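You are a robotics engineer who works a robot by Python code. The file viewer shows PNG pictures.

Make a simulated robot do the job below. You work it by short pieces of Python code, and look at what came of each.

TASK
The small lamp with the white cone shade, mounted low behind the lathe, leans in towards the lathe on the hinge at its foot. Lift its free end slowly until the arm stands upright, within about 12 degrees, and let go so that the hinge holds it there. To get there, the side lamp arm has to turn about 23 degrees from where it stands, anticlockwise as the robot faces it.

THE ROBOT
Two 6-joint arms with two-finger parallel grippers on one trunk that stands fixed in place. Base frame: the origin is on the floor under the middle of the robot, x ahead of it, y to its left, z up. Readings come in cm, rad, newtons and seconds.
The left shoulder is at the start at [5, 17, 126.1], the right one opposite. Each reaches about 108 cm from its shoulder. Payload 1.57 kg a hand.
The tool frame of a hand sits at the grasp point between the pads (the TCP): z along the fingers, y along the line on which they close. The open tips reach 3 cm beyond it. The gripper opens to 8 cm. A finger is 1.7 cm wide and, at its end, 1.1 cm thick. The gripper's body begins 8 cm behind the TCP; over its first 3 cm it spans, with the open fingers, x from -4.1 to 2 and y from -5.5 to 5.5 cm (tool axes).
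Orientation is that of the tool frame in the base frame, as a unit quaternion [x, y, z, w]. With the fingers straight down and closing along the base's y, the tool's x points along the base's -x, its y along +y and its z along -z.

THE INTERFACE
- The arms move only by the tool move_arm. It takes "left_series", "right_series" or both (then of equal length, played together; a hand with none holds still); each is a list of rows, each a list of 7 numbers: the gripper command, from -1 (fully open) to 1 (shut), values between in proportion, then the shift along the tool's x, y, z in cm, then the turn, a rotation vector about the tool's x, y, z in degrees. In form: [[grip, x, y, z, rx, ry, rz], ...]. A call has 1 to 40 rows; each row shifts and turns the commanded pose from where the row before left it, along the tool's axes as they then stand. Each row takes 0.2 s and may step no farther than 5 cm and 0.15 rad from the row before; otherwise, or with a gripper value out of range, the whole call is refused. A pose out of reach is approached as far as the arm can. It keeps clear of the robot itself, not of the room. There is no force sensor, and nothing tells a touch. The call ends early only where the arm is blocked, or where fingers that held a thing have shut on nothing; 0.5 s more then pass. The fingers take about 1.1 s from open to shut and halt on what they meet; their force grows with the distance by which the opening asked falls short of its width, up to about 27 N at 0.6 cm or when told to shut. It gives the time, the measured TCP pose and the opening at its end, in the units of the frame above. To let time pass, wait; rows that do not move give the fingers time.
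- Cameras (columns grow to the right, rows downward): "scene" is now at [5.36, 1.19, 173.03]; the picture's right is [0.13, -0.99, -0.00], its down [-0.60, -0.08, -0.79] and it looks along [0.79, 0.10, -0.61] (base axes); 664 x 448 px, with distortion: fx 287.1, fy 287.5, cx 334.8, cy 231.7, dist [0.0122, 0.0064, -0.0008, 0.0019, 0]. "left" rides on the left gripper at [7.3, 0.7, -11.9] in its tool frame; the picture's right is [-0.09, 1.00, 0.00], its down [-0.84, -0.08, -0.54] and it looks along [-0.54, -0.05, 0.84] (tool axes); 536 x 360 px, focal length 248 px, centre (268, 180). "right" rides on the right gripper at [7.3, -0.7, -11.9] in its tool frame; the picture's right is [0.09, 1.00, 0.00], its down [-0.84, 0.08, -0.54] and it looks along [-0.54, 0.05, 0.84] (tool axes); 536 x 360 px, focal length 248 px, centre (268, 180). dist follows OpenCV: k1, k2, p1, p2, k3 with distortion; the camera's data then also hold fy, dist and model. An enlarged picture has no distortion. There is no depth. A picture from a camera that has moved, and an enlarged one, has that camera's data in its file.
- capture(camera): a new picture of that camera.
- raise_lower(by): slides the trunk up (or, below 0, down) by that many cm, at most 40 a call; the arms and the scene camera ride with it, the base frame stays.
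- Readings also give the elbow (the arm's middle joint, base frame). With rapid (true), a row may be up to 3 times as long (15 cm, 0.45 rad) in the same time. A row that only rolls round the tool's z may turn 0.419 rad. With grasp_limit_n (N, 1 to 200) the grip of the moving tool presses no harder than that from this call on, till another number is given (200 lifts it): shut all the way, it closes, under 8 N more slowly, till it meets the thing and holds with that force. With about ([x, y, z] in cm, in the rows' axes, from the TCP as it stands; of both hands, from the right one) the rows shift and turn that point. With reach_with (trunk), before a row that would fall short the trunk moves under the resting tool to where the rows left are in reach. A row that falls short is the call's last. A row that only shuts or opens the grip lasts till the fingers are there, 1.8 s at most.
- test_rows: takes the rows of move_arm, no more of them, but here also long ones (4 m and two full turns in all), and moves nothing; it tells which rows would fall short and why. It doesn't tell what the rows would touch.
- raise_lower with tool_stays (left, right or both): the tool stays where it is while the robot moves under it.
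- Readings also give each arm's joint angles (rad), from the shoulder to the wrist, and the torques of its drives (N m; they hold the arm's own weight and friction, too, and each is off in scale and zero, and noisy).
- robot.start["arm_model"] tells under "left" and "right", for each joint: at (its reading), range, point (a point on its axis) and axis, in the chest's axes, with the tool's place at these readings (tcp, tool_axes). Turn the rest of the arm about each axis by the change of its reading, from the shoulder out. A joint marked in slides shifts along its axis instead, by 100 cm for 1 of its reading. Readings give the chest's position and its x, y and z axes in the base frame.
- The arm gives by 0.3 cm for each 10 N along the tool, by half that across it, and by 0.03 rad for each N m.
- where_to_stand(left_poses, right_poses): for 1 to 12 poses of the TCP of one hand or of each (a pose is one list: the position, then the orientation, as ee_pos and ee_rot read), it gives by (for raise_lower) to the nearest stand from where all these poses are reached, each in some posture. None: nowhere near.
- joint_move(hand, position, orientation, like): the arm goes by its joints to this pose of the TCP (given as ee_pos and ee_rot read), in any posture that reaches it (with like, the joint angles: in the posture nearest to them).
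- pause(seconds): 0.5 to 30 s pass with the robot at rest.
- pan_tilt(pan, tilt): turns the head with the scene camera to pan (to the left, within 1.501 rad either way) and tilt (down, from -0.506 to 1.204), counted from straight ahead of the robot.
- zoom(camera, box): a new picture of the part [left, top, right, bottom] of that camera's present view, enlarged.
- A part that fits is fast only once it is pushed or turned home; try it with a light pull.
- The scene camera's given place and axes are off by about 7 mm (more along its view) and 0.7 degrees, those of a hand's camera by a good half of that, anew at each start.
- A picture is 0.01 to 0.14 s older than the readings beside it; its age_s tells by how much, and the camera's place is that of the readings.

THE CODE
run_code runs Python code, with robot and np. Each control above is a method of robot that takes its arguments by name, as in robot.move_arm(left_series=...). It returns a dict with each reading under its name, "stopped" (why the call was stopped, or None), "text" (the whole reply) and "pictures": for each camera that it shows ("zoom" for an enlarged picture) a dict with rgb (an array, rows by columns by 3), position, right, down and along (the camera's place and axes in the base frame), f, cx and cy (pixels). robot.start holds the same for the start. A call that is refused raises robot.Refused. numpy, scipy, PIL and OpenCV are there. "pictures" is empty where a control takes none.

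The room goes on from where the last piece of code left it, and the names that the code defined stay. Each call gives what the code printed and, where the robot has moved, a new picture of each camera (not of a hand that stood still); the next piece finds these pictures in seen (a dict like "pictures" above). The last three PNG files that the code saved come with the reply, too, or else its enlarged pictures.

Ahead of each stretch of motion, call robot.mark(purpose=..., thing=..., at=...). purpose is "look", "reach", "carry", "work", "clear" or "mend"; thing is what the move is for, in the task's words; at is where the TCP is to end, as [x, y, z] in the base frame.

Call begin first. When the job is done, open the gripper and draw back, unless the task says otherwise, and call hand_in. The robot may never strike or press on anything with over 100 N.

Request:
begin()

```text
The code runs in /workdir/runs/start0.
time: 0.0
left_ee_pos: [79.35, 16.96, 103.95]
left_ee_rot: [0.0, 1.0, 0.001, -0.001]
left_grip_width: 8.01
left_joint angles: [0.0, 0.0, 0.155, 0.187, 0.0, -1.571, 0.0]
left_joint torques: [-0.08, -0.02, 0.0, -0.1, -0.03, -0.03, 0.0]
left_elbow: [69.33, 16.89, 126.08]
right_ee_pos: [63.66, -15.96, 103.85]
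right_ee_rot: [0.001, 1.0, 0.0, 0.001]
right_grip_width: 7.99
right_joint angles: [-0.019, 0.0, 0.093, 0.093, 0.0, -1.569, 0.019]
right_joint torques: [0.0, -0.06, 0.31, 0.18, 0.0, -0.02, -0.01]
right_elbow: [53.78, -16.09, 125.99]
trunk travel left (down, up): [-76.6, 20.4]
chest position: [0.06, -0.04, 126.11]
chest axes: [[1.0, 0.0, -0.0007], [0.0, 1.0, 0.0], [0.0007, 0.0, 1.0]]
head pan, tilt: [0.127, 0.654]
at 0 s; pictures: scene, right, left
```

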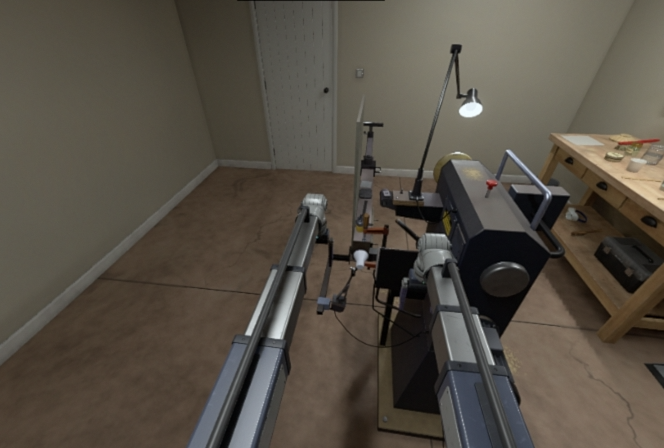

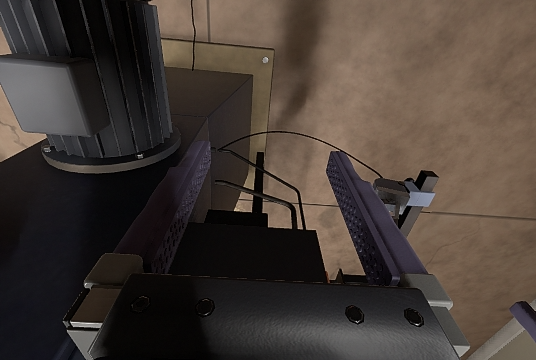

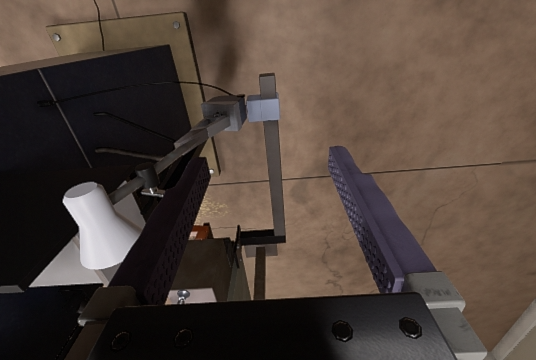

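```python
import json
print({k:v for k,v in robot.start.items() if k not in ('pictures','text')})
for k,p in robot.start['pictures'].items():
    print(k,{a:b for a,b in p.items() if a!='rgb'})
z1=robot.zoom(camera='scene',box=[300,220,420,330])
z2=robot.zoom(camera='left',box=[40,60,300,290])
z3=robot.zoom(camera='right',box=[300,140,480,300])
```

```text
{'stopped': None, 'time': 0.0, 'left_ee_pos': [79.35, 16.96, 103.95], 'left_ee_rot': [0.0, 1.0, 0.001, -0.001], 'left_grip_width': 8.01, 'left_joint angles': [0.0, 0.0, 0.155, 0.187, 0.0, -1.571, 0.0], 'left_joint torques': [-0.08, -0.02, 0.0, -0.1, -0.03, -0.03, 0.0], 'left_elbow': [69.33, 16.89, 126.08], 'right_ee_pos': [63.66, -15.96, 103.85], 'right_ee_rot': [0.001, 1.0, 0.0, 0.001], 'right_grip_width': 7.99, 'right_joint angles': [-0.019, 0.0, 0.093, 0.093, 0.0, -1.569, 0.019], 'right_joint torques': [0.0, -0.06, 0.31, 0.18, 0.0, -0.02, -0.01], 'right_elbow': [53.78, -16.09, 125.99], 'trunk travel left (down, up)': [-76.6, 20.4], 'chest position': [0.06, -0.04, 126.11], 'chest axes': [[1.0, 0.0, -0.0007], [0.0, 1.0, 0.0], [0.0007, 0.0, 1.0]], 'head pan, tilt': [0.127, 0.654], 'arm_model': {'left': {'at': [0.0, 0.0, 0.15603, 0.18658, 0.0, -1.57097, 0.0], 'range': [[-1.8675, 1.8675], [0.0, 0.0], [0.0, 0.24435], [0.0, 0.24435], [-2.86234, 2.86234], [-2.00713, 2.00713], [-3.00197, 3.00197]], 'point': [[4.92, 17.0, -10.93], [4.91, 17.0, 0.07], [48.51, 17.0, 0.1], [69.17, 17.0, 0.12], [69.17, 17.0, 0.12], [79.17, 17.0, 0.13], [79.17, 17.0, -6.37]], 'axis': [[-0.0007, 0.0, 1.0], [0.0, 0.0, 0.0], [1.0, 0.0, 0.0007], [1.0, 0.0, 0.0007], [-1.0, 0.0, -0.0007], [0.0, -1.0, -0.0001], [-0.0006, -0.0001, 1.0]], 'slides': [False, False, True, True, False, False, False], 'tcp': [79.18, 17.0, -21.87], 'tool_axes': [[-1.0, 0.0, -0.0006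], [0.0, 1.0, 0.0001], [0.0006, 0.0001, -1.0]]}, 'right': {'at': [-0.01902, 0.0, 0.09268, 0.09268, -0.00035, -1.5687, 0.01937], 'range': [[-1.8675, 1.8675], [0.0, 0.0], [0.0, 0.24435], [0.0, 0.24435], [-2.86234, 2.86234], [-2.00713, 2.00713], [-3.00197, 3.00197]], 'point': [[4.92, -17.0, -10.93], [4.91, -17.0, 0.07], [42.17, -16.29, 0.1], [53.44, -16.08, 0.11], [53.44, -16.08, 0.11], [63.44, -15.89, 0.11], [63.45, -15.89, -6.39]], 'axis': [[0.0007, 0.0, -1.0], [0.0, 0.0, 0.0], [0.9998, 0.019, 0.0007], [0.9998, 0.019, 0.0007], [0.9998, 0.019, 0.0007], [0.019, -0.9998, 0.0004], [0.0028, -0.0004, -1.0]], 'slides': [False, False, True, True, False, False, False], 'tcp': [63.5, -15.9, -21.89], 'tool_axes': [[-1.0, 0.0003, -0.0028], [0.0003, 1.0, -0.0004], [0.0028, -0.0004, -1.0]]}}}
scene {'position': array([  5.36,   1.19, 173.03]), 'right': array([ 1.271e-01, -9.919e-01, -1.000e-04]), 'down': array([-0.6037, -0.0773, -0.7934]), 'along': array([ 0.787 ,  0.1009, -0.6087]), 'f': 287.1, 'cx': 334.8, 'cy': 231.7, 'fy': 287.5, 'dist': array([ 0.0122,  0.0064, -0.0008,  0.0019,  0.    ]), 'model': 'radial', 'age_s': 0.024}
right {'position': array([ 56.19, -16.45, 115.79]), 'right': array([-9.100e-02,  9.959e-01, -6.000e-04]), 'down': array([0.8365, 0.0769, 0.5425]), 'along': array([ 0.5402,  0.0488, -0.8401]), 'f': 248.1, 'cx': 268.0, 'cy': 180.0, 'age_s': 0.055}
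left {'position': array([ 72.  ,  17.72, 115.75]), 'right': array([ 0.0919,  0.9957, -0.    ]), 'down': array([ 0.8372, -0.0772,  0.5414]), 'along': array([ 0.5391, -0.0498, -0.8408]), 'f': 248.1, 'cx': 268.0, 'cy': 180.0, 'age_s': 0.042}
at 0 s; pictures: 002_zoom.png, 003_zoom.png, 004_zoom.png
```

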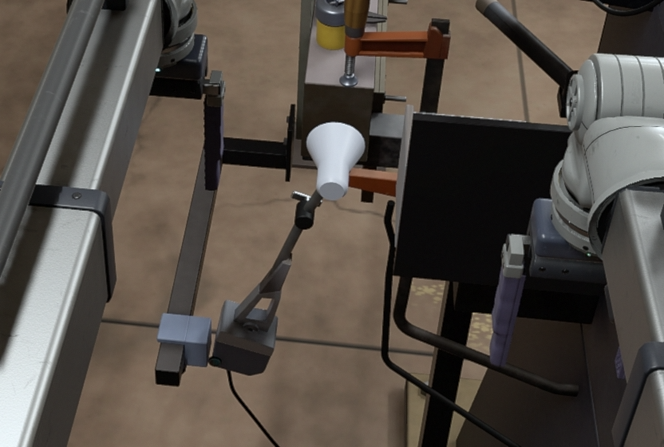

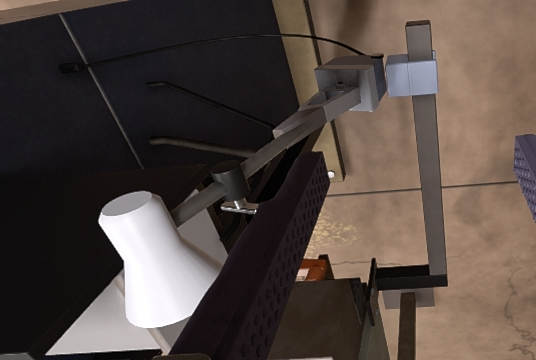

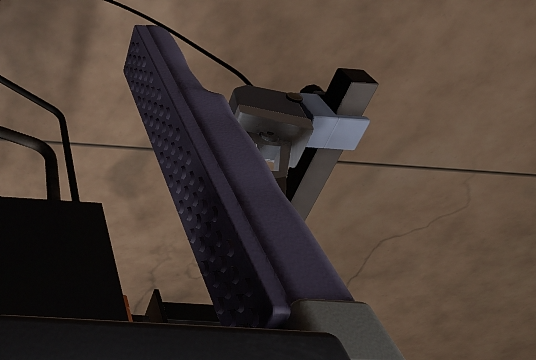

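```python
from PIL import Image
def save(p,name,scale=1.0,gamma=1.0):
    a=p['rgb'].astype(float)/255
    a=(a**gamma*255).astype(np.uint8)
    im=Image.fromarray(a)
    if scale!=1: im=im.resize((int(im.width*scale),int(im.height*scale)),Image.LANCZOS)
    im.save(name)
zs=robot.zoom(camera='scene',box=[305,245,395,320])['pictures']['zoom']
zl=robot.zoom(camera='left',box=[160,70,290,160])['pictures']['zoom']
zl2=robot.zoom(camera='left',box=[55,135,215,275])['pictures']['zoom']
for p in (zs,zl,zl2): print(p['rgb'].shape,{a:b for a,b in p.items() if a!='rgb'})
save(zs,'a.png',2,0.7);save(zl,'b.png',2,0.7);save(zl2,'c.png',2,0.7)
```

```text
(447, 664, 3) {'position': array([  5.36,   1.19, 173.03]), 'right': array([ 1.271e-01, -9.919e-01, -1.000e-04]), 'down': array([-0.6037, -0.0773, -0.7934]), 'along': array([ 0.787 ,  0.1009, -0.6087]), 'f': 1714.1, 'cx': 241.6, 'cy': -79.4, 'age_s': 0.024}
(360, 536, 3) {'position': array([ 72.  ,  17.72, 115.75]), 'right': array([ 0.0919,  0.9957, -0.    ]), 'down': array([ 0.8372, -0.0772,  0.5414]), 'along': array([ 0.5391, -0.0498, -0.8408]), 'f': 992.4, 'cx': 440.0, 'cy': 440.0, 'age_s': 0.042}
(360, 536, 3) {'position': array([ 72.  ,  17.72, 115.75]), 'right': array([ 0.0919,  0.9957, -0.    ]), 'down': array([ 0.8372, -0.0772,  0.5414]), 'along': array([ 0.5391, -0.0498, -0.8408]), 'f': 638.0, 'cx': 610.0, 'cy': 115.7, 'age_s': 0.042}
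at 0 s; pictures: a.png, b.png, c.png
```

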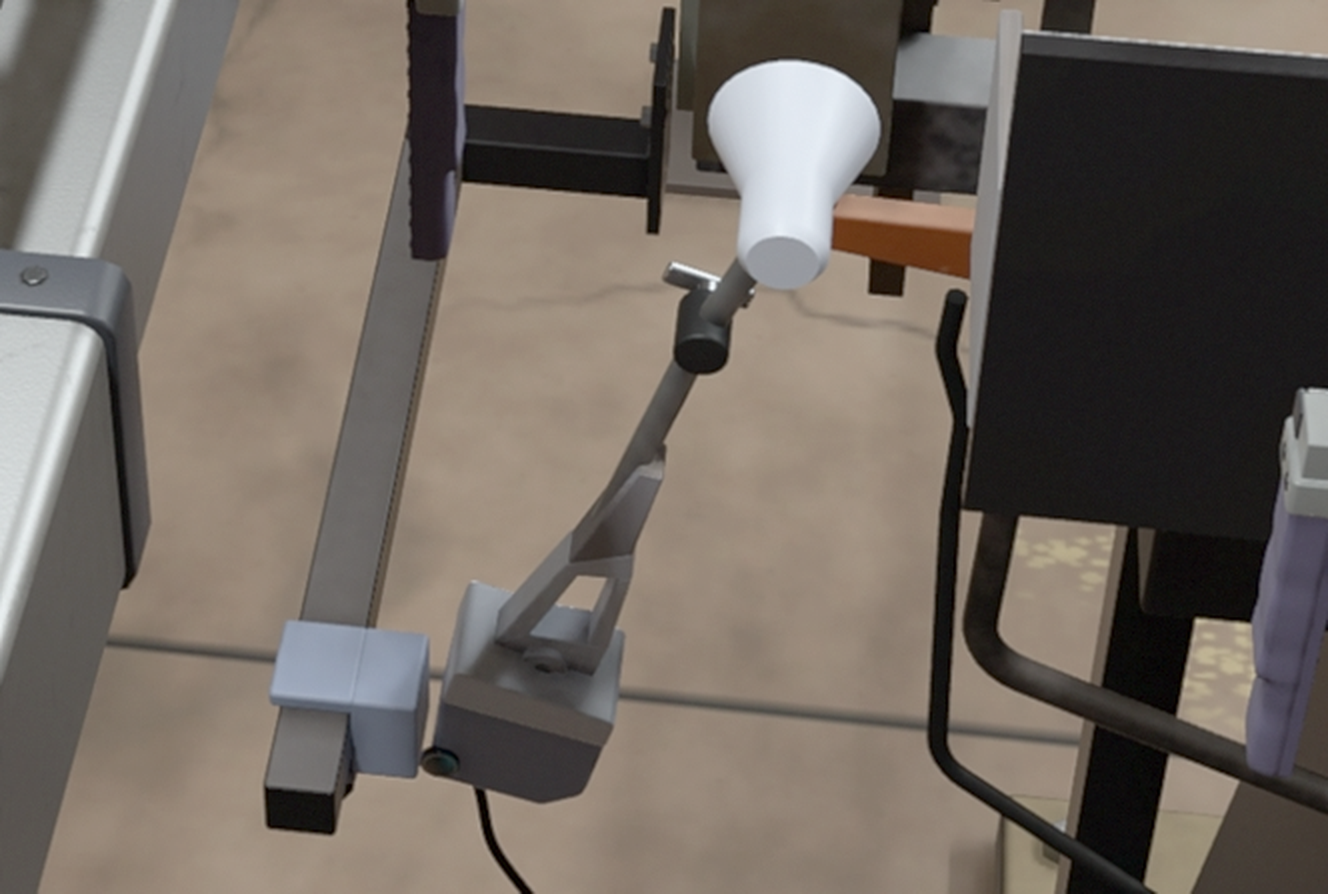

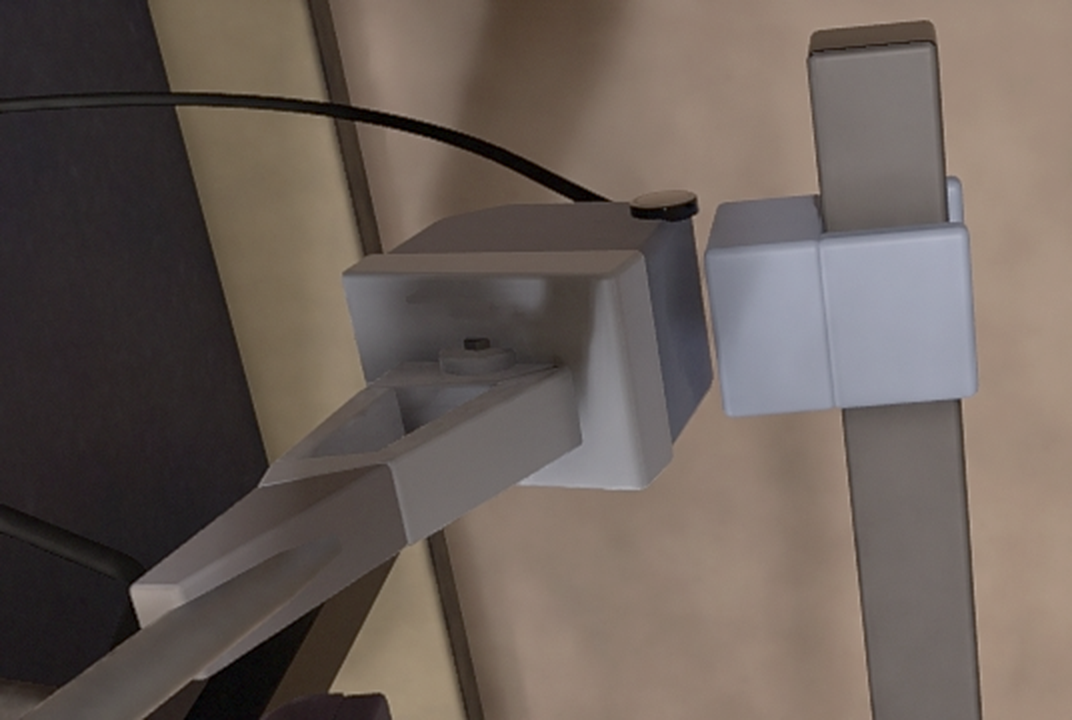

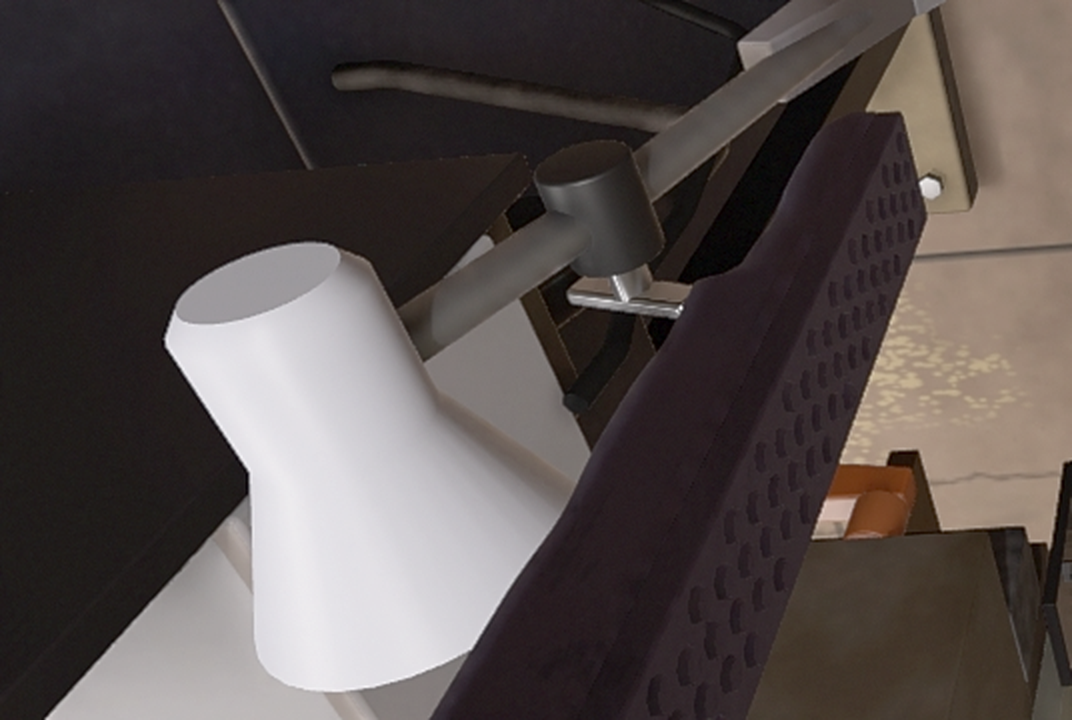

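```python
def ray(p,u,v,s=1):
    u=(u+0.5)/s-0.5; v=(v+0.5)/s-0.5
    d=p['along']+p['right']*(u-p['cx'])/p['f']+p['down']*(v-p['cy'])/p.get('fy',p['f'])
    return np.array(p['position']),d/np.linalg.norm(d)
def tri(*rays):
    A=np.zeros((3,3));b=np.zeros(3)
    for o,d in rays:
        M=np.eye(3)-np.outer(d,d);A+=M;b+=M@o
    x=np.linalg.solve(A,b)
    return x.round(2),[round(float(np.linalg.norm(np.cross(x-o,d))),2) for o,d in rays]
def proj(p,X,s=1):
    d=np.array(X)-p['position'];z=d@p['along']
    return ((p['cx']+p['f']*(d@p['right'])/z+0.5)*s-0.5,(p['cy']+p.get('fy',p['f'])*(d@p['down'])/z+0.5)*s-0.5)
zr=z3['pictures']['zoom']
print('pin',tri(ray(zs,440,762,2),ray(zl,664,202,2)),tri(ray(zs,440,762,2),ray(zl,664,202,2),ray(zr,293,96)),tri(ray(zl,664,202,2),ray(zr,293,96)))
print('bar L',tri(ray(zs,266,787,2),ray(zl,935,40,2)))
print('bar R',tri(ray(zs,335,792,2),ray(zl,810,53,2)))
print('knuckle',tri(ray(zs,702,356,2),ray(zl2,583,163,2)))
print('shade back',tri(ray(zs,782,262,2),ray(zl2,257,283,2)))
print('plastic tip',tri(ray(zs,655,465,2),ray(zl,158,592,2)))
print('clamp top front L',tri(ray(zs,272,698,2),ray(zl,968,226,2)))
print('clamp top front R',tri(ray(zs,420,708,2),ray(zl,708,252,2)))
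print('clamp top back L',tri(ray(zs,288,622,2),ray(zl,978,394,2)))
print('clamp top back R',tri(ray(zs,430,636,2),ray(zl,726,416,2)))
print('box top front L',tri(ray(zs,452,676,2),ray(zl,620,275,2)))
print('box top front R',tri(ray(zs,612,722,2),ray(zl,345,274,2)))
print('box top back L',tri(ray(zs,472,582,2),ray(zl,645,488,2)))
```

```text
pin (array([82.24, 12.35, 71.91]), [0.3, 0.3]) (array([81.42, 12.55, 73.67]), [0.55, 0.58, 0.39]) (array([81.47, 12.54, 74.26]), [0.37, 0.37])
bar L (array([79.43, 18.28, 73.02]), [0.15, 0.15])
bar R (array([79.38, 15.78, 73.25]), [0.18, 0.18])
knuckle (array([83.29,  3.89, 93.05]), [0.41, 0.41])
shade back (array([81.87,  1.62, 98.97]), [0.4, 0.4])
plastic tip (array([83.87,  5.32, 86.84]), [0.24, 0.24])
clamp top front L (array([83.07, 18.69, 73.32]), [0.16, 0.16])
clamp top front R (array([82.92, 13.26, 73.87]), [0.18, 0.18])
clamp top back L (array([86.74, 18.71, 73.14]), [0.21, 0.21])
clamp top back R (array([86.43, 13.27, 73.69]), [0.33, 0.33])
box top front L (array([82.41, 11.9 , 76.6 ]), [0.32, 0.32])
box top front R (array([82.15,  6.2 , 75.4 ]), [0.35, 0.35])
box top back L (array([86.75, 11.73, 76.6 ]), [0.37, 0.37])
at 0 s; pictures: none, as the robot has not moved
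```

```python
zs2=robot.zoom(camera='scene',box=[290,170,490,330])['pictures']['zoom']
L0=robot.capture(camera='left')['pictures']['left'];R0=robot.capture(camera='right')['pictures']['right']
save(zs2,'a.png',2,0.6);save(L0,'b.png',2.5,0.5);save(R0,'c.png',2.5,0.5)
```

```text
at 0 s; pictures: a.png, b.png, c.png
```

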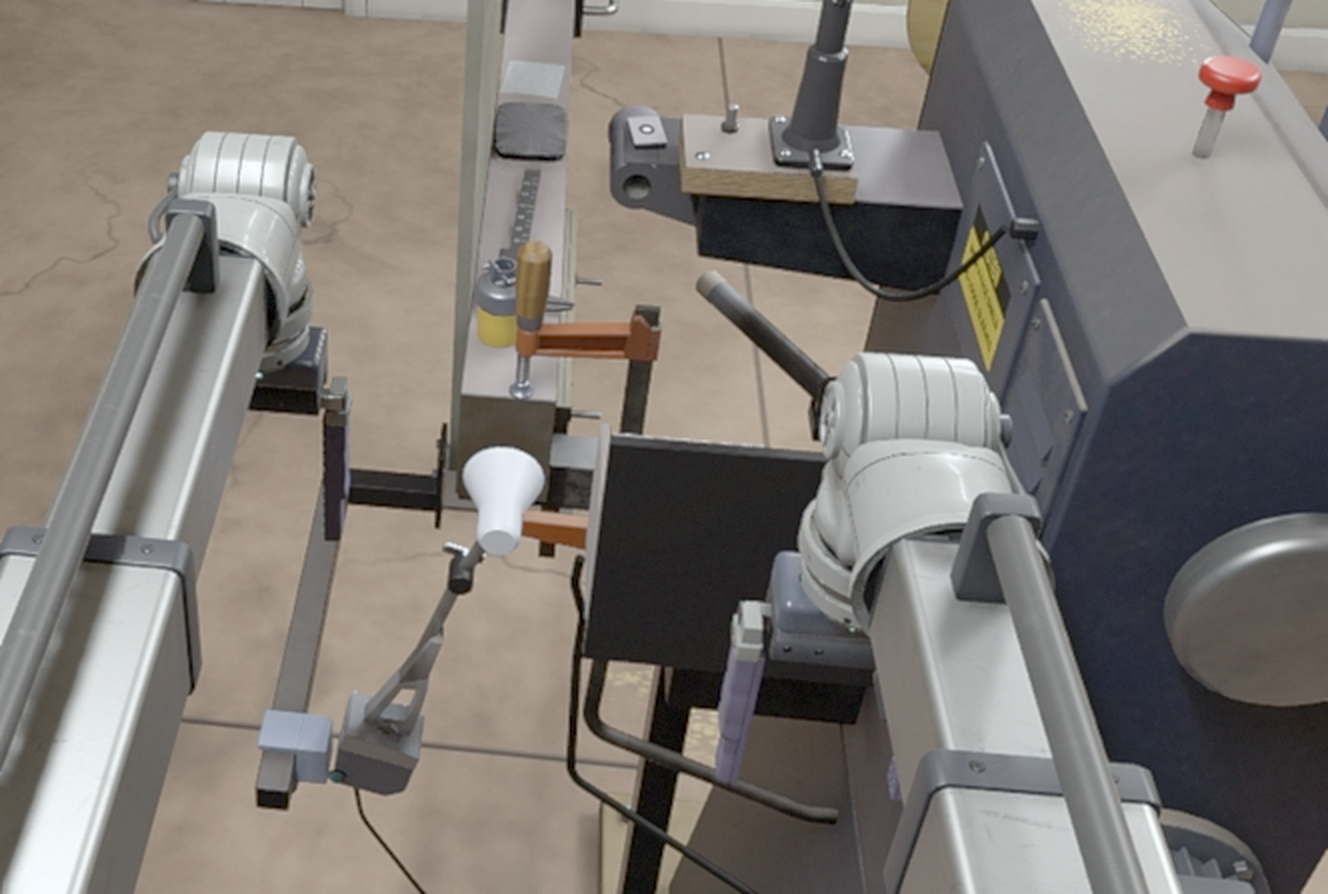

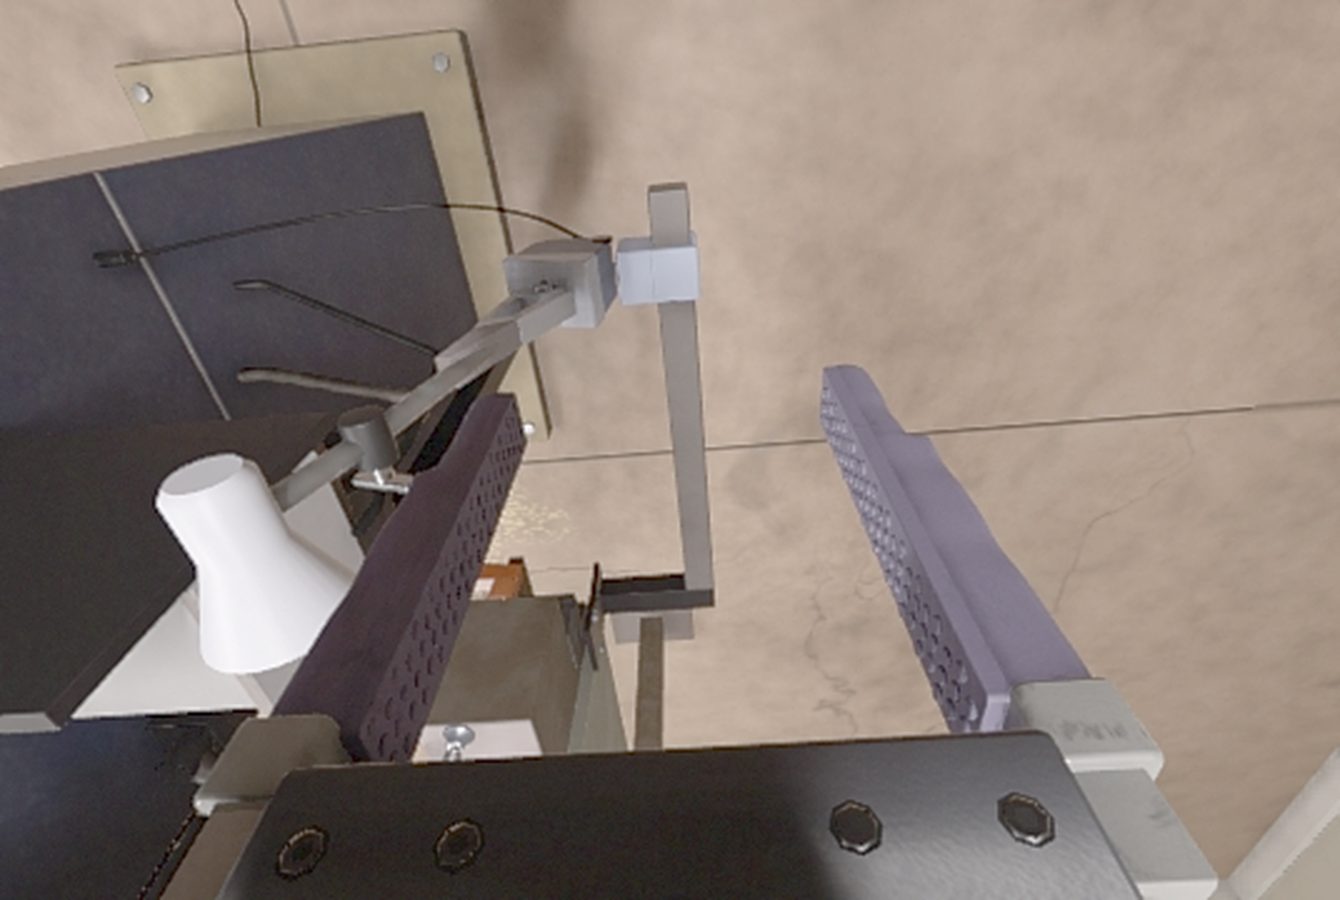

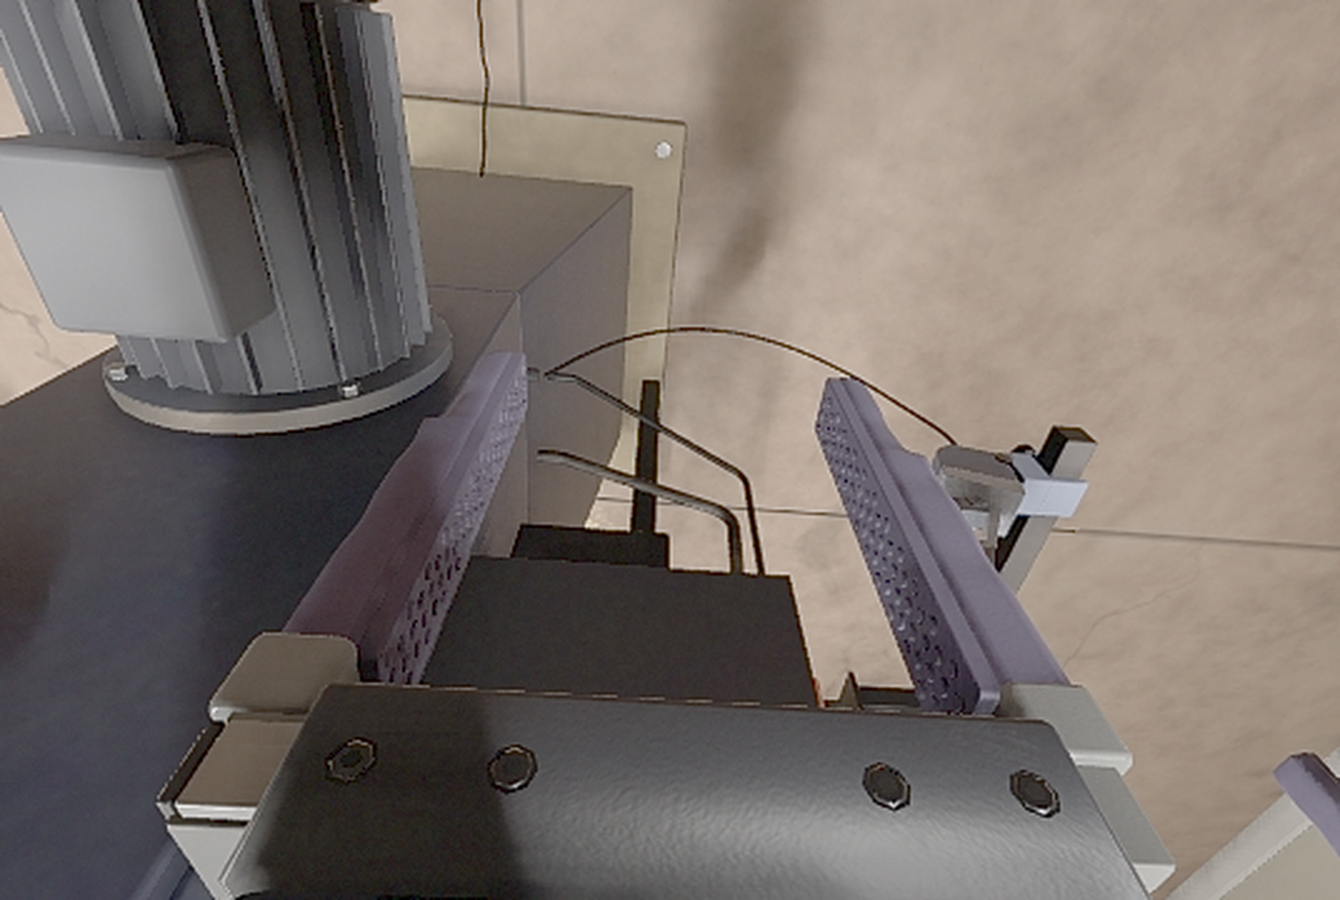

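```python
print('plate low corner',tri(ray(zs2,583,655,2),ray(L0,338,410,2.5),ray(R0,790,576,2.5)))
print('plate top corner',tri(ray(zs2,610,437,2),ray(L0,58,722,2.5)))
print('bolt',tri(ray(L0,441,62,2.5),ray(R0,663,150,2.5)))
print('base corner',tri(ray(L0,462,31,2.5),ray(R0,685,123,2.5)))
print('pedestal corner',tri(ray(L0,423,113,2.5),ray(R0,632,187,2.5)))
print('pedestal seam',tri(ray(L0,97,173,2.5),ray(R0,519,293,2.5)))
print('clamp foot',tri(ray(zs2,521,388,2),ray(L0,457,737,2.5)))
def onplane(r,ax,val):
    o,d=r;return (o+d*(val-o[ax])/d[ax]).round(2)
for uv in [(650,192),(687,190),(685,590),(712,590)]: print(onplane(ray(L0,*uv,2.5),2,73.2))
for uv in [(266,787),(335,792),(405,150),(440,265)]: print(onplane(ray(zs,*uv,2),2,73.2))
zA=robot.zoom(camera='scene',box=[340,240,385,285])['pictures']['zoom']
zB=robot.zoom(camera='scene',box=[350,370,450,448])['pictures']['zoom']
zC=robot.zoom(camera='right',box=[360,160,450,220])['pictures']['zoom']
save(zA,'a.png',2,1.0);save(zB,'b.png',2,0.6);save(zC,'c.png',2,0.6)
```

```text
plate low corner (array([88.59, -4.81, 81.5 ]), [0.52, 0.36, 0.34])
plate top corner (array([ 89.18,  -5.14, 102.53]), [0.38, 0.38])
bolt (array([ 69.94, -16.64,   5.87]), [0.25, 0.25])
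base corner (array([ 66.19, -13.45,   2.11]), [0.34, 0.34])
pedestal corner (array([ 76.12, -21.36,   5.77]), [0.42, 0.42])
pedestal seam (array([ 75.65, -28.34,  62.22]), [0.3, 0.3])
clamp foot (array([106.11,   1.11,  92.64]), [0.48, 0.48])
[79.45 15.69 73.2 ]
[79.55 18.07 73.2 ]
[115.14  15.1   73.2 ]
[115.37  17.67  73.2 ]
[79.25 18.39 73.2 ]
[79.35 15.95 73.2 ]
[112.49  18.32  73.2 ]
[105.78  15.88  73.2 ]
at 0 s; pictures: a.png, b.png, c.png
```

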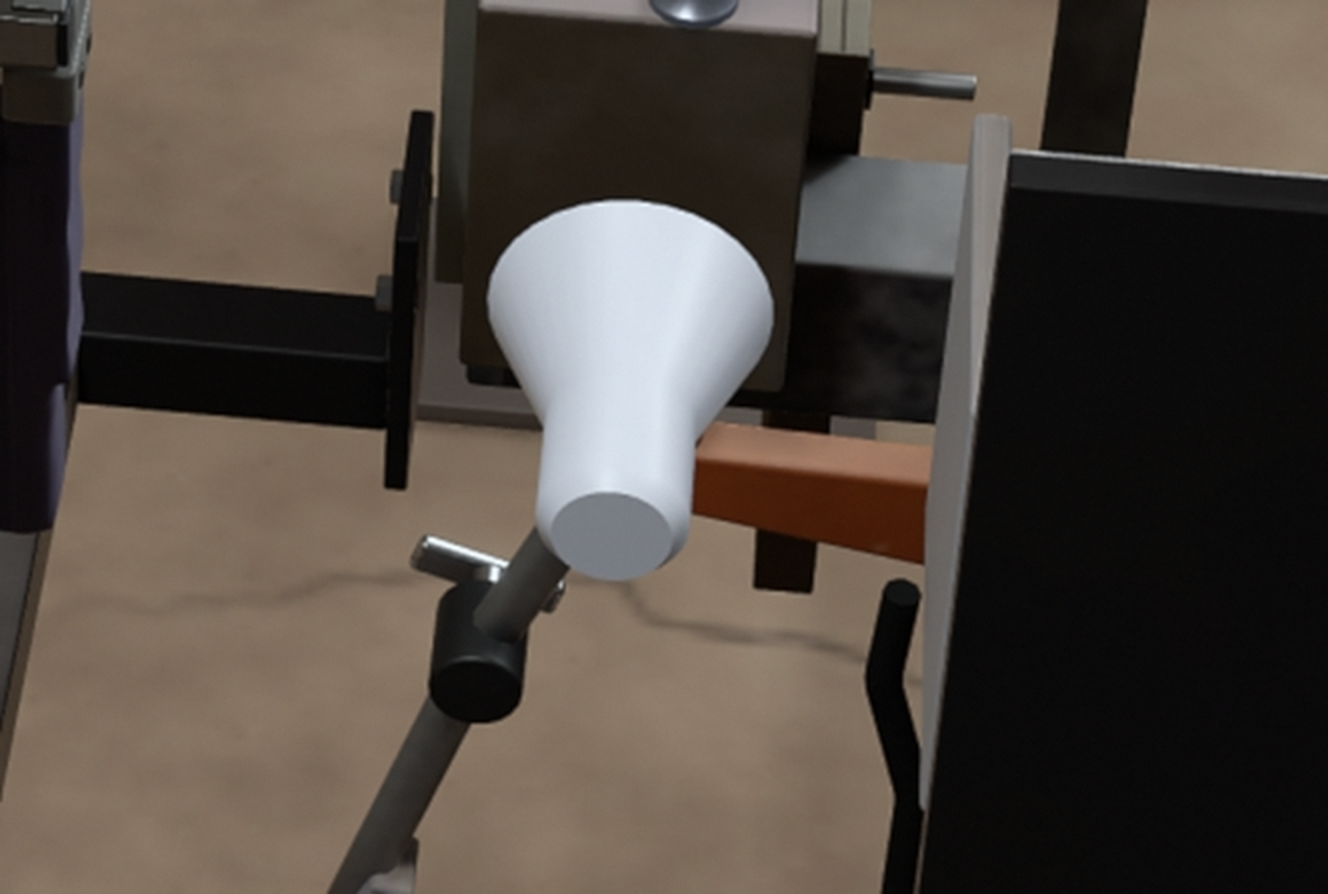

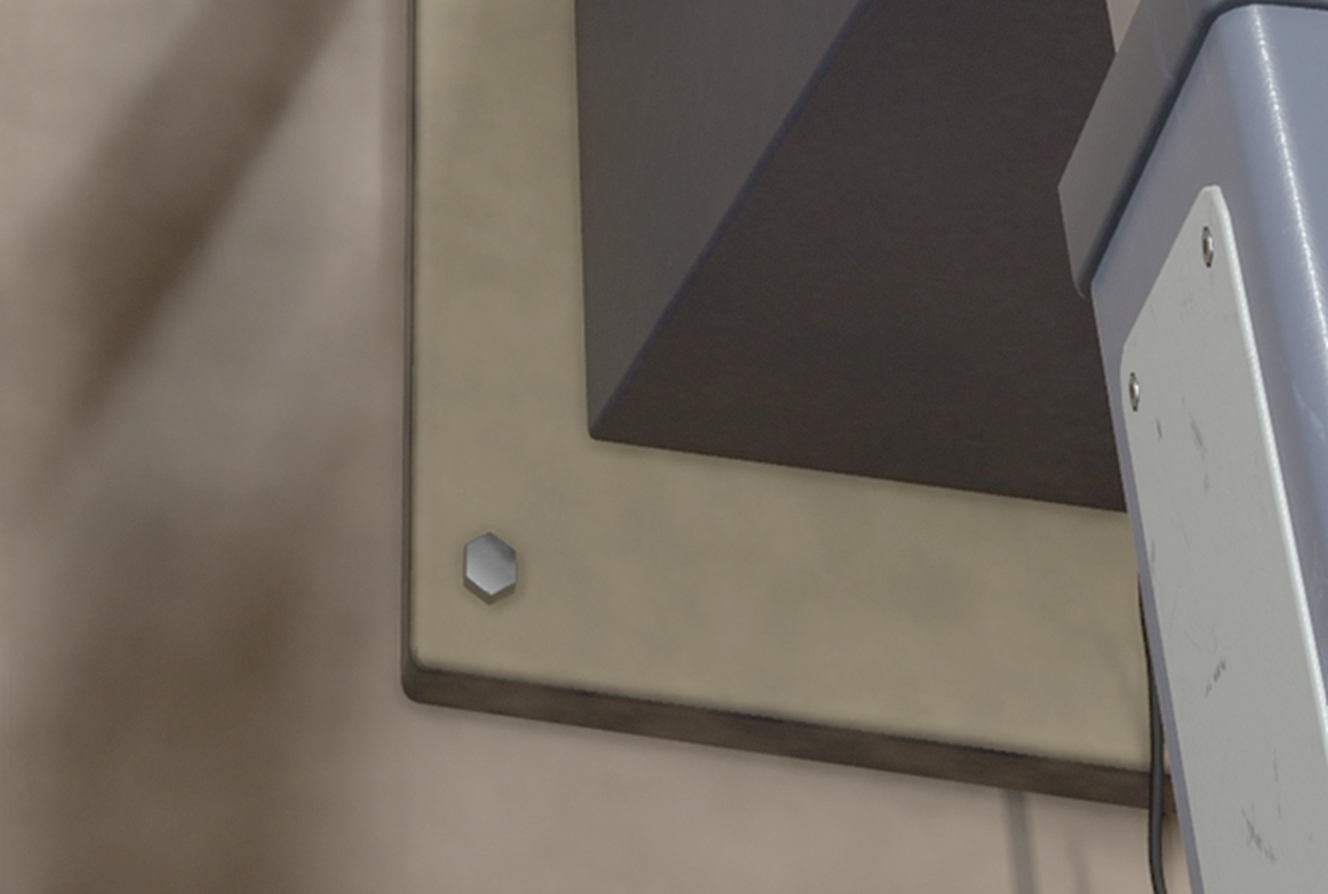

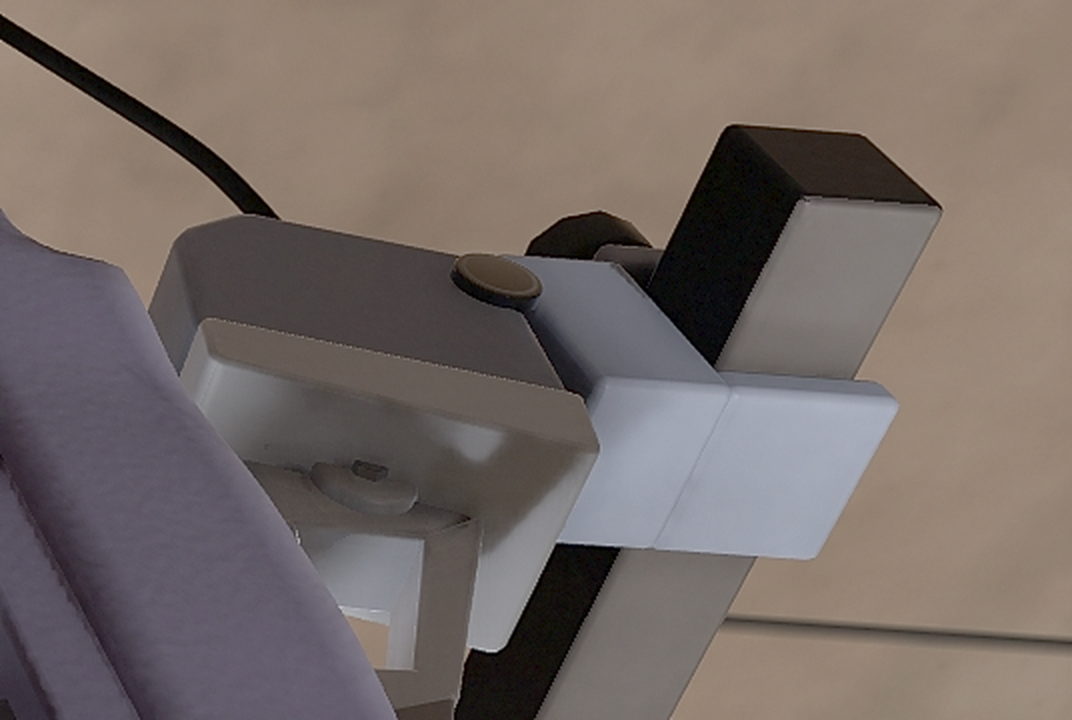

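```python
from scipy.optimize import least_squares
from scipy.spatial.transform import Rotation as Ro
obs={
'pin':[('s',zs,440,762,2),('l',zl,664,200,2),('r',zC,498,276,2)],
'barL':[('s',zs,265,787,2),('l',zl,936,39,2),('r',zC,943,207,2)],
'barR':[('s',zs,336,792,2),('l',zl,809,52,2),('r',zC,803,196,2)],
'barRlow':[('s',zs,335,834,2),('l',zl,812,31,2),('r',zC,726,124,2)],
'clampFL':[('s',zs,271,699,2),('l',zl,969,224,2),('r',zC,899,401,2)],
'clampBL':[('s',zs,287,621,2),('l',zl,979,396,2),('r',zC,815,560,2)],
'clampFR':[('s',zs,421,708,2),('l',zl,706,252,2),('r',zC,602,378,2)],
'screw':[('s',zs,545,664,2),('l',zl,476,342,2),('r',zC,369,466,2)],
'knuckle':[('s',zA,476,690,2),('l',zl2,583,163,2)],
'shadeback':[('s',zA,611,536,2),('l',zl2,257,283,2)],
'platelow':[('s',zs2,583,655,2),('l',L0,338,410,2.5),('r',R0,790,576,2.5)],
'platetop':[('s',zs2,610,437,2),('l',L0,58,722,2.5)],
'bolt':[('s',zB,490,564,2),('l',L0,441,62,2.5),('r',R0,663,150,2.5)],
'basec':[('s',zB,413,665,2),('l',L0,462,31,2.5),('r',R0,685,123,2.5)],
'ped':[('s',zB,592,438,2),('l',L0,423,113,2.5),('r',R0,632,187,2.5)],
'cfoot':[('s',zs2,521,388,2),('l',L0,457,737,2.5)],
}
names=list(obs)
X0=np.array([tri(*[ray(p,u,v,s) for c,p,u,v,s in obs[n]])[0] for n in names])
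def corr(p,c6):
    q=dict(p);B=np.array([p['right'],p['down'],p['along']]).T
    U,_,Vt=np.linalg.svd(B);B=U@Vt
    q['position']=p['position']+B@c6[:3]
    B2=B@Ro.from_rotvec(np.radians(c6[3:])).as_matrix()
    q['right'],q['down'],q['along']=B2.T
    return q
ci={'s':0,'l':1,'r':2}
sig=np.array([[.45,.45,.8,.45,.45,.45],[.25,.25,.4,.25,.25,.25],[.25,.25,.4,.25,.25,.25]])
def res(x):
    C=x[:18].reshape(3,6);X=x[18:].reshape(-1,3);r=list((C/sig).ravel())
    for n,P in zip(names,X):
        for c,p,u,v,s in obs[n]:
            a,b=proj(corr(p,C[ci[c]]),P,s);w=2.5 if n!='platetop' else 8
            r+=[(a-u)/w,(b-v)/w]
    return np.array(r)
sol=least_squares(res,np.r_[np.zeros(18),X0.ravel()],loss='soft_l1')
C=sol.x[:18].reshape(3,6);XX=dict(zip(names,sol.x[18:].reshape(-1,3)))
print(C.round(2),np.abs(sol.fun[18:]).max(),sol.fun[18:].std())
for n in names: print(n,XX[n].round(2))
# finger tips check
tp=np.array(robot.start['left_ee_pos']);Rl=Ro.from_quat(robot.start['left_ee_rot'])
for t in [(.85,-4,3),(-.85,-4,3),(.85,4,3),(-.85,4,3),(.85,-5.1,3)]:
    P=tp+Rl.apply(t);print(t,np.round(proj(L0,P,2.5)),np.round(proj(corr(L0,C[1]),P,2.5)),np.round(proj(zs,P,2)),np.round(proj(corr(zs,C[0]),P,2)))
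```

```text
[[-0.39  0.06  0.44  0.39  0.08 -0.07]
 [ 0.08 -0.2  -0.12  0.1   0.24  0.01]
 [-0.3   0.19 -0.01  0.03 -0.07  0.1 ]] 1.772650197133339 0.5032899485759272
pin [81.56 12.65 74.03]
barL [78.79 18.39 75.34]
barR [78.76 15.96 75.44]
barRlow [78.8  15.97 73.08]
clampFL [82.09 18.77 76.07]
clampBL [85.45 18.77 76.18]
clampFR [82.07 13.58 76.21]
screw [82.9   9.16 78.05]
knuckle [82.94  4.39 94.  ]
shadeback [81.7   2.05 99.53]
platelow [88.96 -4.74 81.43]
platetop [ 89.17  -4.81 102.79]
bolt [ 69.88 -16.71   3.71]
basec [ 66.2  -13.45   1.39]
ped [ 76.25 -21.63   2.6 ]
cfoot [106.59   1.31  92.65]
(0.85, -4, 3) [512. 366.] [508. 375.] [404. 247.] [412. 270.]
(-0.85, -4, 3) [526. 422.] [522. 431.] [412. 208.] [420. 231.]
(0.85, 4, 3) [821. 340.] [814. 350.] [142. 223.] [148. 246.]
(-0.85, 4, 3) [819. 399.] [812. 408.] [153. 185.] [159. 207.]
(0.85, -5.1, 3) [471. 369.] [467. 379.] [441. 250.] [448. 274.]
at 0 s; pictures: none, as the robot has not moved
```

```python
import cv2
cA=corr(zA,C[0]);cl2=corr(zl2,C[1]);cs=corr(zs,C[0]);cl=corr(zl,C[1])
def plane(p,a,b,s):
    o,d1=ray(p,*a,s);_,d2=ray(p,*b,s);n=np.cross(d1,d2);n/=np.linalg.norm(n);return n,n@o
def line(p1,p2,ax,vals):
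    out=[]
    for v in vals:
        e=np.zeros(3);e[ax]=1
        out.append(np.linalg.solve(np.array([p1[0],p2[0],e]),[p1[1],p2[1],v]).round(2))
    return out
print('lower rod',line(plane(cs,(680,373),(622,482),2),plane(cl2,(645,175),(840,40),2),2,[86,92]))
print('upper rod',line(plane(cA,(500,620),(552,548),2),plane(cl2,(565,235),(410,335),2),2,[95,97]))
# shade silhouettes
ptsA=[(541,420),(538,480),(537,520),(696,440),(693,490),(691,530),(497,335),(520,378),(765,348),(730,395),(489,295),(773,310),(520,235),(570,207),(630,199),(700,215),(750,255)]
ptsL=[(168,350),(205,405),(245,468),(374,272),(405,335),(437,395),(250,550),(254,635),(500,437),(565,480),(275,677),(330,691),(400,680),(460,657)]
def shade_pts(x):
    B=x[:3];a=np.array([np.cos(x[3])*np.cos(x[4]),np.cos(x[3])*np.sin(x[4]),-np.sin(x[3])])
    u=np.cross(a,[0,0,1]);u/=np.linalg.norm(u);v=np.cross(a,u);t=np.linspace(0,2*np.pi,120,endpoint=False)
    ring=lambda s,r:B+a*s+r*(np.outer(np.cos(t),u)+np.outer(np.sin(t),v))
    return a,[np.r_[ring(.4,x[5]),ring(x[6],x[9])],np.r_[ring(x[6],x[9]),ring(x[7],x[8])]]
def rs(x):
    a,parts=shade_pts(x);r=list((x[:3]-XX['shadeback'])/0.02)
    for p,pts in ((cA,ptsA),(cl2,ptsL)):
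        H=[cv2.convexHull(np.array(proj(p,P,2)).T.astype(np.float32)) for P in parts]
        r+=[max(cv2.pointPolygonTest(h,(float(q[0]),float(q[1])),True) for h in H)/2 for q in pts]
    return np.array(r)
s2=least_squares(rs,np.r_[XX['shadeback'],.3,.1,1.4,3.5,7,2.7,1.4],diff_step=1e-3)
print(s2.x.round(2),np.degrees(s2.x[3:5]),s2.fun.std());ax_sh=shade_pts(s2.x)[0];print(ax_sh,s2.x[:3]+ax_sh*1.8)
```

```text
lower rod [array([84.31,  6.93, 86.  ]), array([83.98,  5.09, 92.  ])]
upper rod [array([84.  ,  3.99, 95.  ]), array([83.95,  3.12, 97.  ])]
[ 8.171e+01  2.050e+00  9.952e+01 -1.000e-02 -0.000e+00  1.410e+00
  3.060e+00  6.250e+00  2.700e+00  1.390e+00] [-0.55232193 -0.16103769] 0.6863120851604326
[ 0.99994959 -0.0028105   0.00963969] [83.50612712  2.04155819 99.53628173]
at 0 s; pictures: none, as the robot has not moved
```

```python
from scipy.spatial.transform import Slerp
H=np.array([83.3,12.65,74.0]);G=np.array([83.3,2.05,99.5])
lean=np.degrees(np.arctan2(H[1]-G[1],G[2]-H[2]));print(lean)
Rdown=Ro.from_quat([0,1,0,0])
Rg=Ro.from_euler('x',lean,degrees=True)*Ro.from_euler('y',-20,degrees=True)*Rdown
print(Rg.as_matrix().T.round(3))
def rows_from(p,R,poses,grips):
    out=[]
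    for (q,S),g in zip(poses,grips):
        out.append([float(g)]+list(map(float,R.inv().apply(q-p)))+list(map(float,(R.inv()*S).as_rotvec(degrees=True))))
        p,R=q,S
    return out
ease=lambda t:t*t*(3-2*t)
pre=G+Rg.apply([0,0,-8.5]);ctrl=np.array([79.0,6,109.5])
sl=Slerp([0,1],Ro.concatenate([Rl,Rg]));N=12
path1=[]
for i in range(1,N+1):
    t=ease(i/N);path1.append(((1-t)**2*tp+2*t*(1-t)*ctrl+t*t*pre,sl(t)))
g1=[-1+0.4*min(1,(i+1)/8) for i in range(N)]
SP=np.vstack([s2.x[:3]+np.c_[np.full(36,s),r*np.cos(np.arange(36)/36*2*np.pi),r*np.sin(np.arange(36)/36*2*np.pi)] for s,r in [(0,1.4),(1,1.4),(2,1.4),(3,1.4),(4,1.8),(5,2.2),(6.25,2.7)]])
for (q,S),g in zip(path1,g1):
    w=(1-g)*2
    F=q+S.apply([(a,b,3) for a in(-.85,.85) for b in (-w-1.1,-w,w,w+1.1)])
    print(q.round(1),np.linalg.norm(F[:,None]-SP[None],axis=2).min().round(1))
path2=[(pre+(G-pre)*i/4,Rg) for i in range(1,5)]
def arc(p,R,H,deg):
    Q=Ro.from_euler('x',-deg,degrees=True);return H+Q.apply(p-H),Q*R
path3=[arc(G,Rg,H,lean*i/8) for i in range(1,9)]
path4=[(path3[-1][0]+path3[-1][1].apply([0,0,-3*i]),path3[-1][1]) for i in range(1,5)]
allp=path1+path2+path3+path4
print(robot.test_rows(left_series=rows_from(tp,Rl,allp,[-0.6]*len(allp)))['text'])
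```

```text
22.571985477698213
[[-0.94   0.131 -0.316]
 [ 0.     0.923  0.384]
 [ 0.342  0.361 -0.868]]
[ 79.3  16.5 104.2] 8.4
[ 79.3  15.4 104.7] 7.5
[ 79.3  13.6 105.5] 6.3
[ 79.3  11.5 106.3] 4.9
[ 79.3   9.3 107. ] 3.8
[ 79.4   7.  107.5] 3.2
[ 79.6   4.8 107.7] 3.2
[ 79.8   2.9 107.7] 3.5
[ 80.    1.3 107.5] 3.8
[ 80.2   0.  107.2] 4.2
[ 80.3  -0.7 107. ] 4.4
[ 80.4  -1.  106.9] 4.5
left hand would fall short: row 2, 3, 4, 5, 6, 7, 11, 13, 14, 15, 16, 17, 18, 20, 25, 26, 27, 28 (row 2: the arm can't take that pose from this posture; short by 1.4 cm and 0.035 rad; no clear posture reaches the last pose from here; with reach_with the robot looks for a place from which the rows are in reach)
at 0 s; pictures: scene
```

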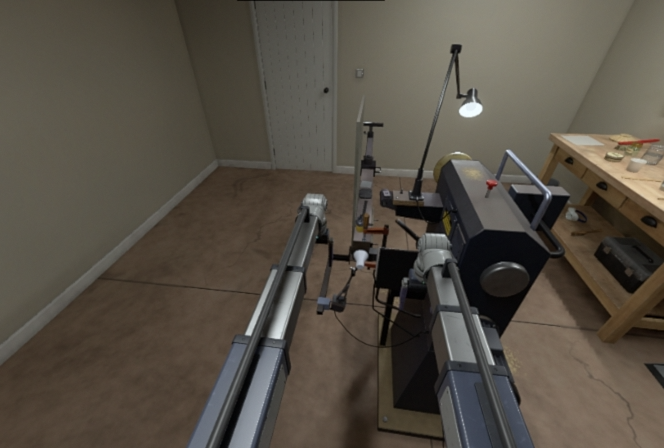

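```python
rp=np.array(robot.start['right_ee_pos']);Rr=Ro.from_quat(robot.start['right_ee_rot'])
wz=lambda q,S:(q+S.apply([0,0,-22.0]))[2]
def both(tp,Rl,rp,Rr,path,grips):
    rpath=[(rp+[0,0,wz(q,S)-wz(tp,Rl)],Rr) for q,S in path]
    return dict(left_series=rows_from(tp,Rl,path,grips),right_series=rows_from(rp,Rr,rpath,[-1]*len(path)))
print([round(wz(q,S),1) for q,S in allp])
r=robot.test_rows(**both(tp,Rl,rp,Rr,allp,[-0.6]*len(allp)));print({k:v for k,v in r.items() if k!='pictures'})
for dz in (1,3,5):
    print(dz,robot.test_rows(left_series=[[-1,0,0,dz,0,0,0]])['text'])
    print(dz,robot.test_rows(left_series=[[-1,0,0,dz,0,0,0]],right_series=[[-1,0,0,dz,0,0,0]])['text'])
```

```text
[np.float64(126.2), np.float64(126.7), np.float64(127.4), np.float64(128.1), np.float64(128.5), np.float64(128.7), np.float64(128.5), np.float64(128.1), np.float64(127.4), np.float64(126.7), np.float64(126.2), np.float64(126.0), np.float64(124.1), np.float64(122.3), np.float64(120.4), np.float64(118.6), np.float64(119.4), np.float64(120.2), np.float64(120.8), np.float64(121.4), np.float64(121.8), np.float64(122.1), np.float64(122.2), np.float64(122.3), np.float64(125.1), np.float64(127.9), np.float64(130.7), np.float64(133.6)]
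{'stopped': None, 'text': "left hand would fall short: row 2, 3, 4, 5, 6, 7, 11, 13, 14, 15, 16, 17, 18, 20, 25, 26, 27, 28 (row 2: the arm can't take that pose from this posture; short by 1.4 cm and 0.035 rad; no clear posture reaches the last pose from here; with reach_with the robot looks for a place from which the rows are in reach)\nright hand would fall short: row 2, 3, 4, 5, 8, 9, 10, 11, 13, 14, 15, 16, 17, 18, 19, 20, 21, 23, 25, 26, 27, 28 (row 2: the arm can't take that pose from this posture; short by 0.8 cm and 0.0 rad; no clear posture reaches the last pose from here; with reach_with the robot looks for a place from which the rows are in reach)", 'left hand would fall short': "row 2, 3, 4, 5, 6, 7, 11, 13, 14, 15, 16, 17, 18, 20, 25, 26, 27, 28 (row 2: the arm can't take that pose from this posture; short by 1.4 cm and 0.035 rad; no clear posture reaches the last pose from here; with reach_with the robot looks for a place from which the rows are in reach)", 'right hand would fall short': "row 2, 3, 4, 5, 8, 9, 10, 11, 13, 14, 15, 16, 17, 18, 19, 20, 21, 23, 25, 26, 27, 28 (row 2: the arm can't take that pose from this posture; short by 0.8 cm and 0.0 rad; no clear posture reaches the last pose from here; with reach_with the robot looks for a place from which the rows are in reach)"}
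1 left hand would fall short: row 1 (row 1: the arm can't take that pose from this posture; short by 1.0 cm and 0.0 rad; no clear posture reaches the last pose from here; with reach_with the robot looks for a place from which the rows are in reach)
1 left hand would fall short: row 1 (row 1: the arm can't take that pose from this posture; short by 1.0 cm and 0.0 rad; no clear posture reaches the last pose from here; with reach_with the robot looks for a place from which the rows are in reach)
right hand would fall short: row 1 (row 1: the arm can't take that pose from this posture; short by 1.0 cm and 0.0 rad; no clear posture reaches the last pose from here; with reach_with the robot looks for a place from which the rows are in reach)
3 left hand would fall short: row 1 (row 1: the arm can't take that pose from this posture; short by 2.9 cm and 0.0 rad; no clear posture reaches the last pose from here; with reach_with the robot looks for a place from which the rows are in reach)
3 left hand would fall short: row 1 (row 1: the arm can't take that pose from this posture; short by 2.9 cm and 0.0 rad; no clear posture reaches the last pose from here; with reach_with the robot looks for a place from which the rows are in reach)
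right hand would fall short: row 1 (row 1: the arm can't take that pose from this posture; short by 2.9 cm and 0.0 rad; no clear posture reaches the last pose from here; with reach_with the robot looks for a place from which the rows are in reach)
5 left hand would fall short: row 1 (row 1: the arm can't take that pose from this posture; short by 4.9 cm and 0.0 rad; the last pose is in reach with the trunk moved by -5.0 cm; with reach_with the robot looks for a place from which the rows are in reach)
5 left hand would fall short: row 1 (row 1: the arm can't take that pose from this posture; short by 4.9 cm and 0.0 rad; the last pose is in reach with the trunk moved by -5.0 cm; with reach_with the robot looks for a place from which the rows are in reach)
right hand would fall short: row 1 (row 1: the arm can't take that pose from this posture; short by 4.9 cm and 0.0 rad; the last pose is in reach with the trunk moved by -5.0 cm; with reach_with the robot looks for a place from which the rows are in reach)
at 0 s; pictures: scene
```

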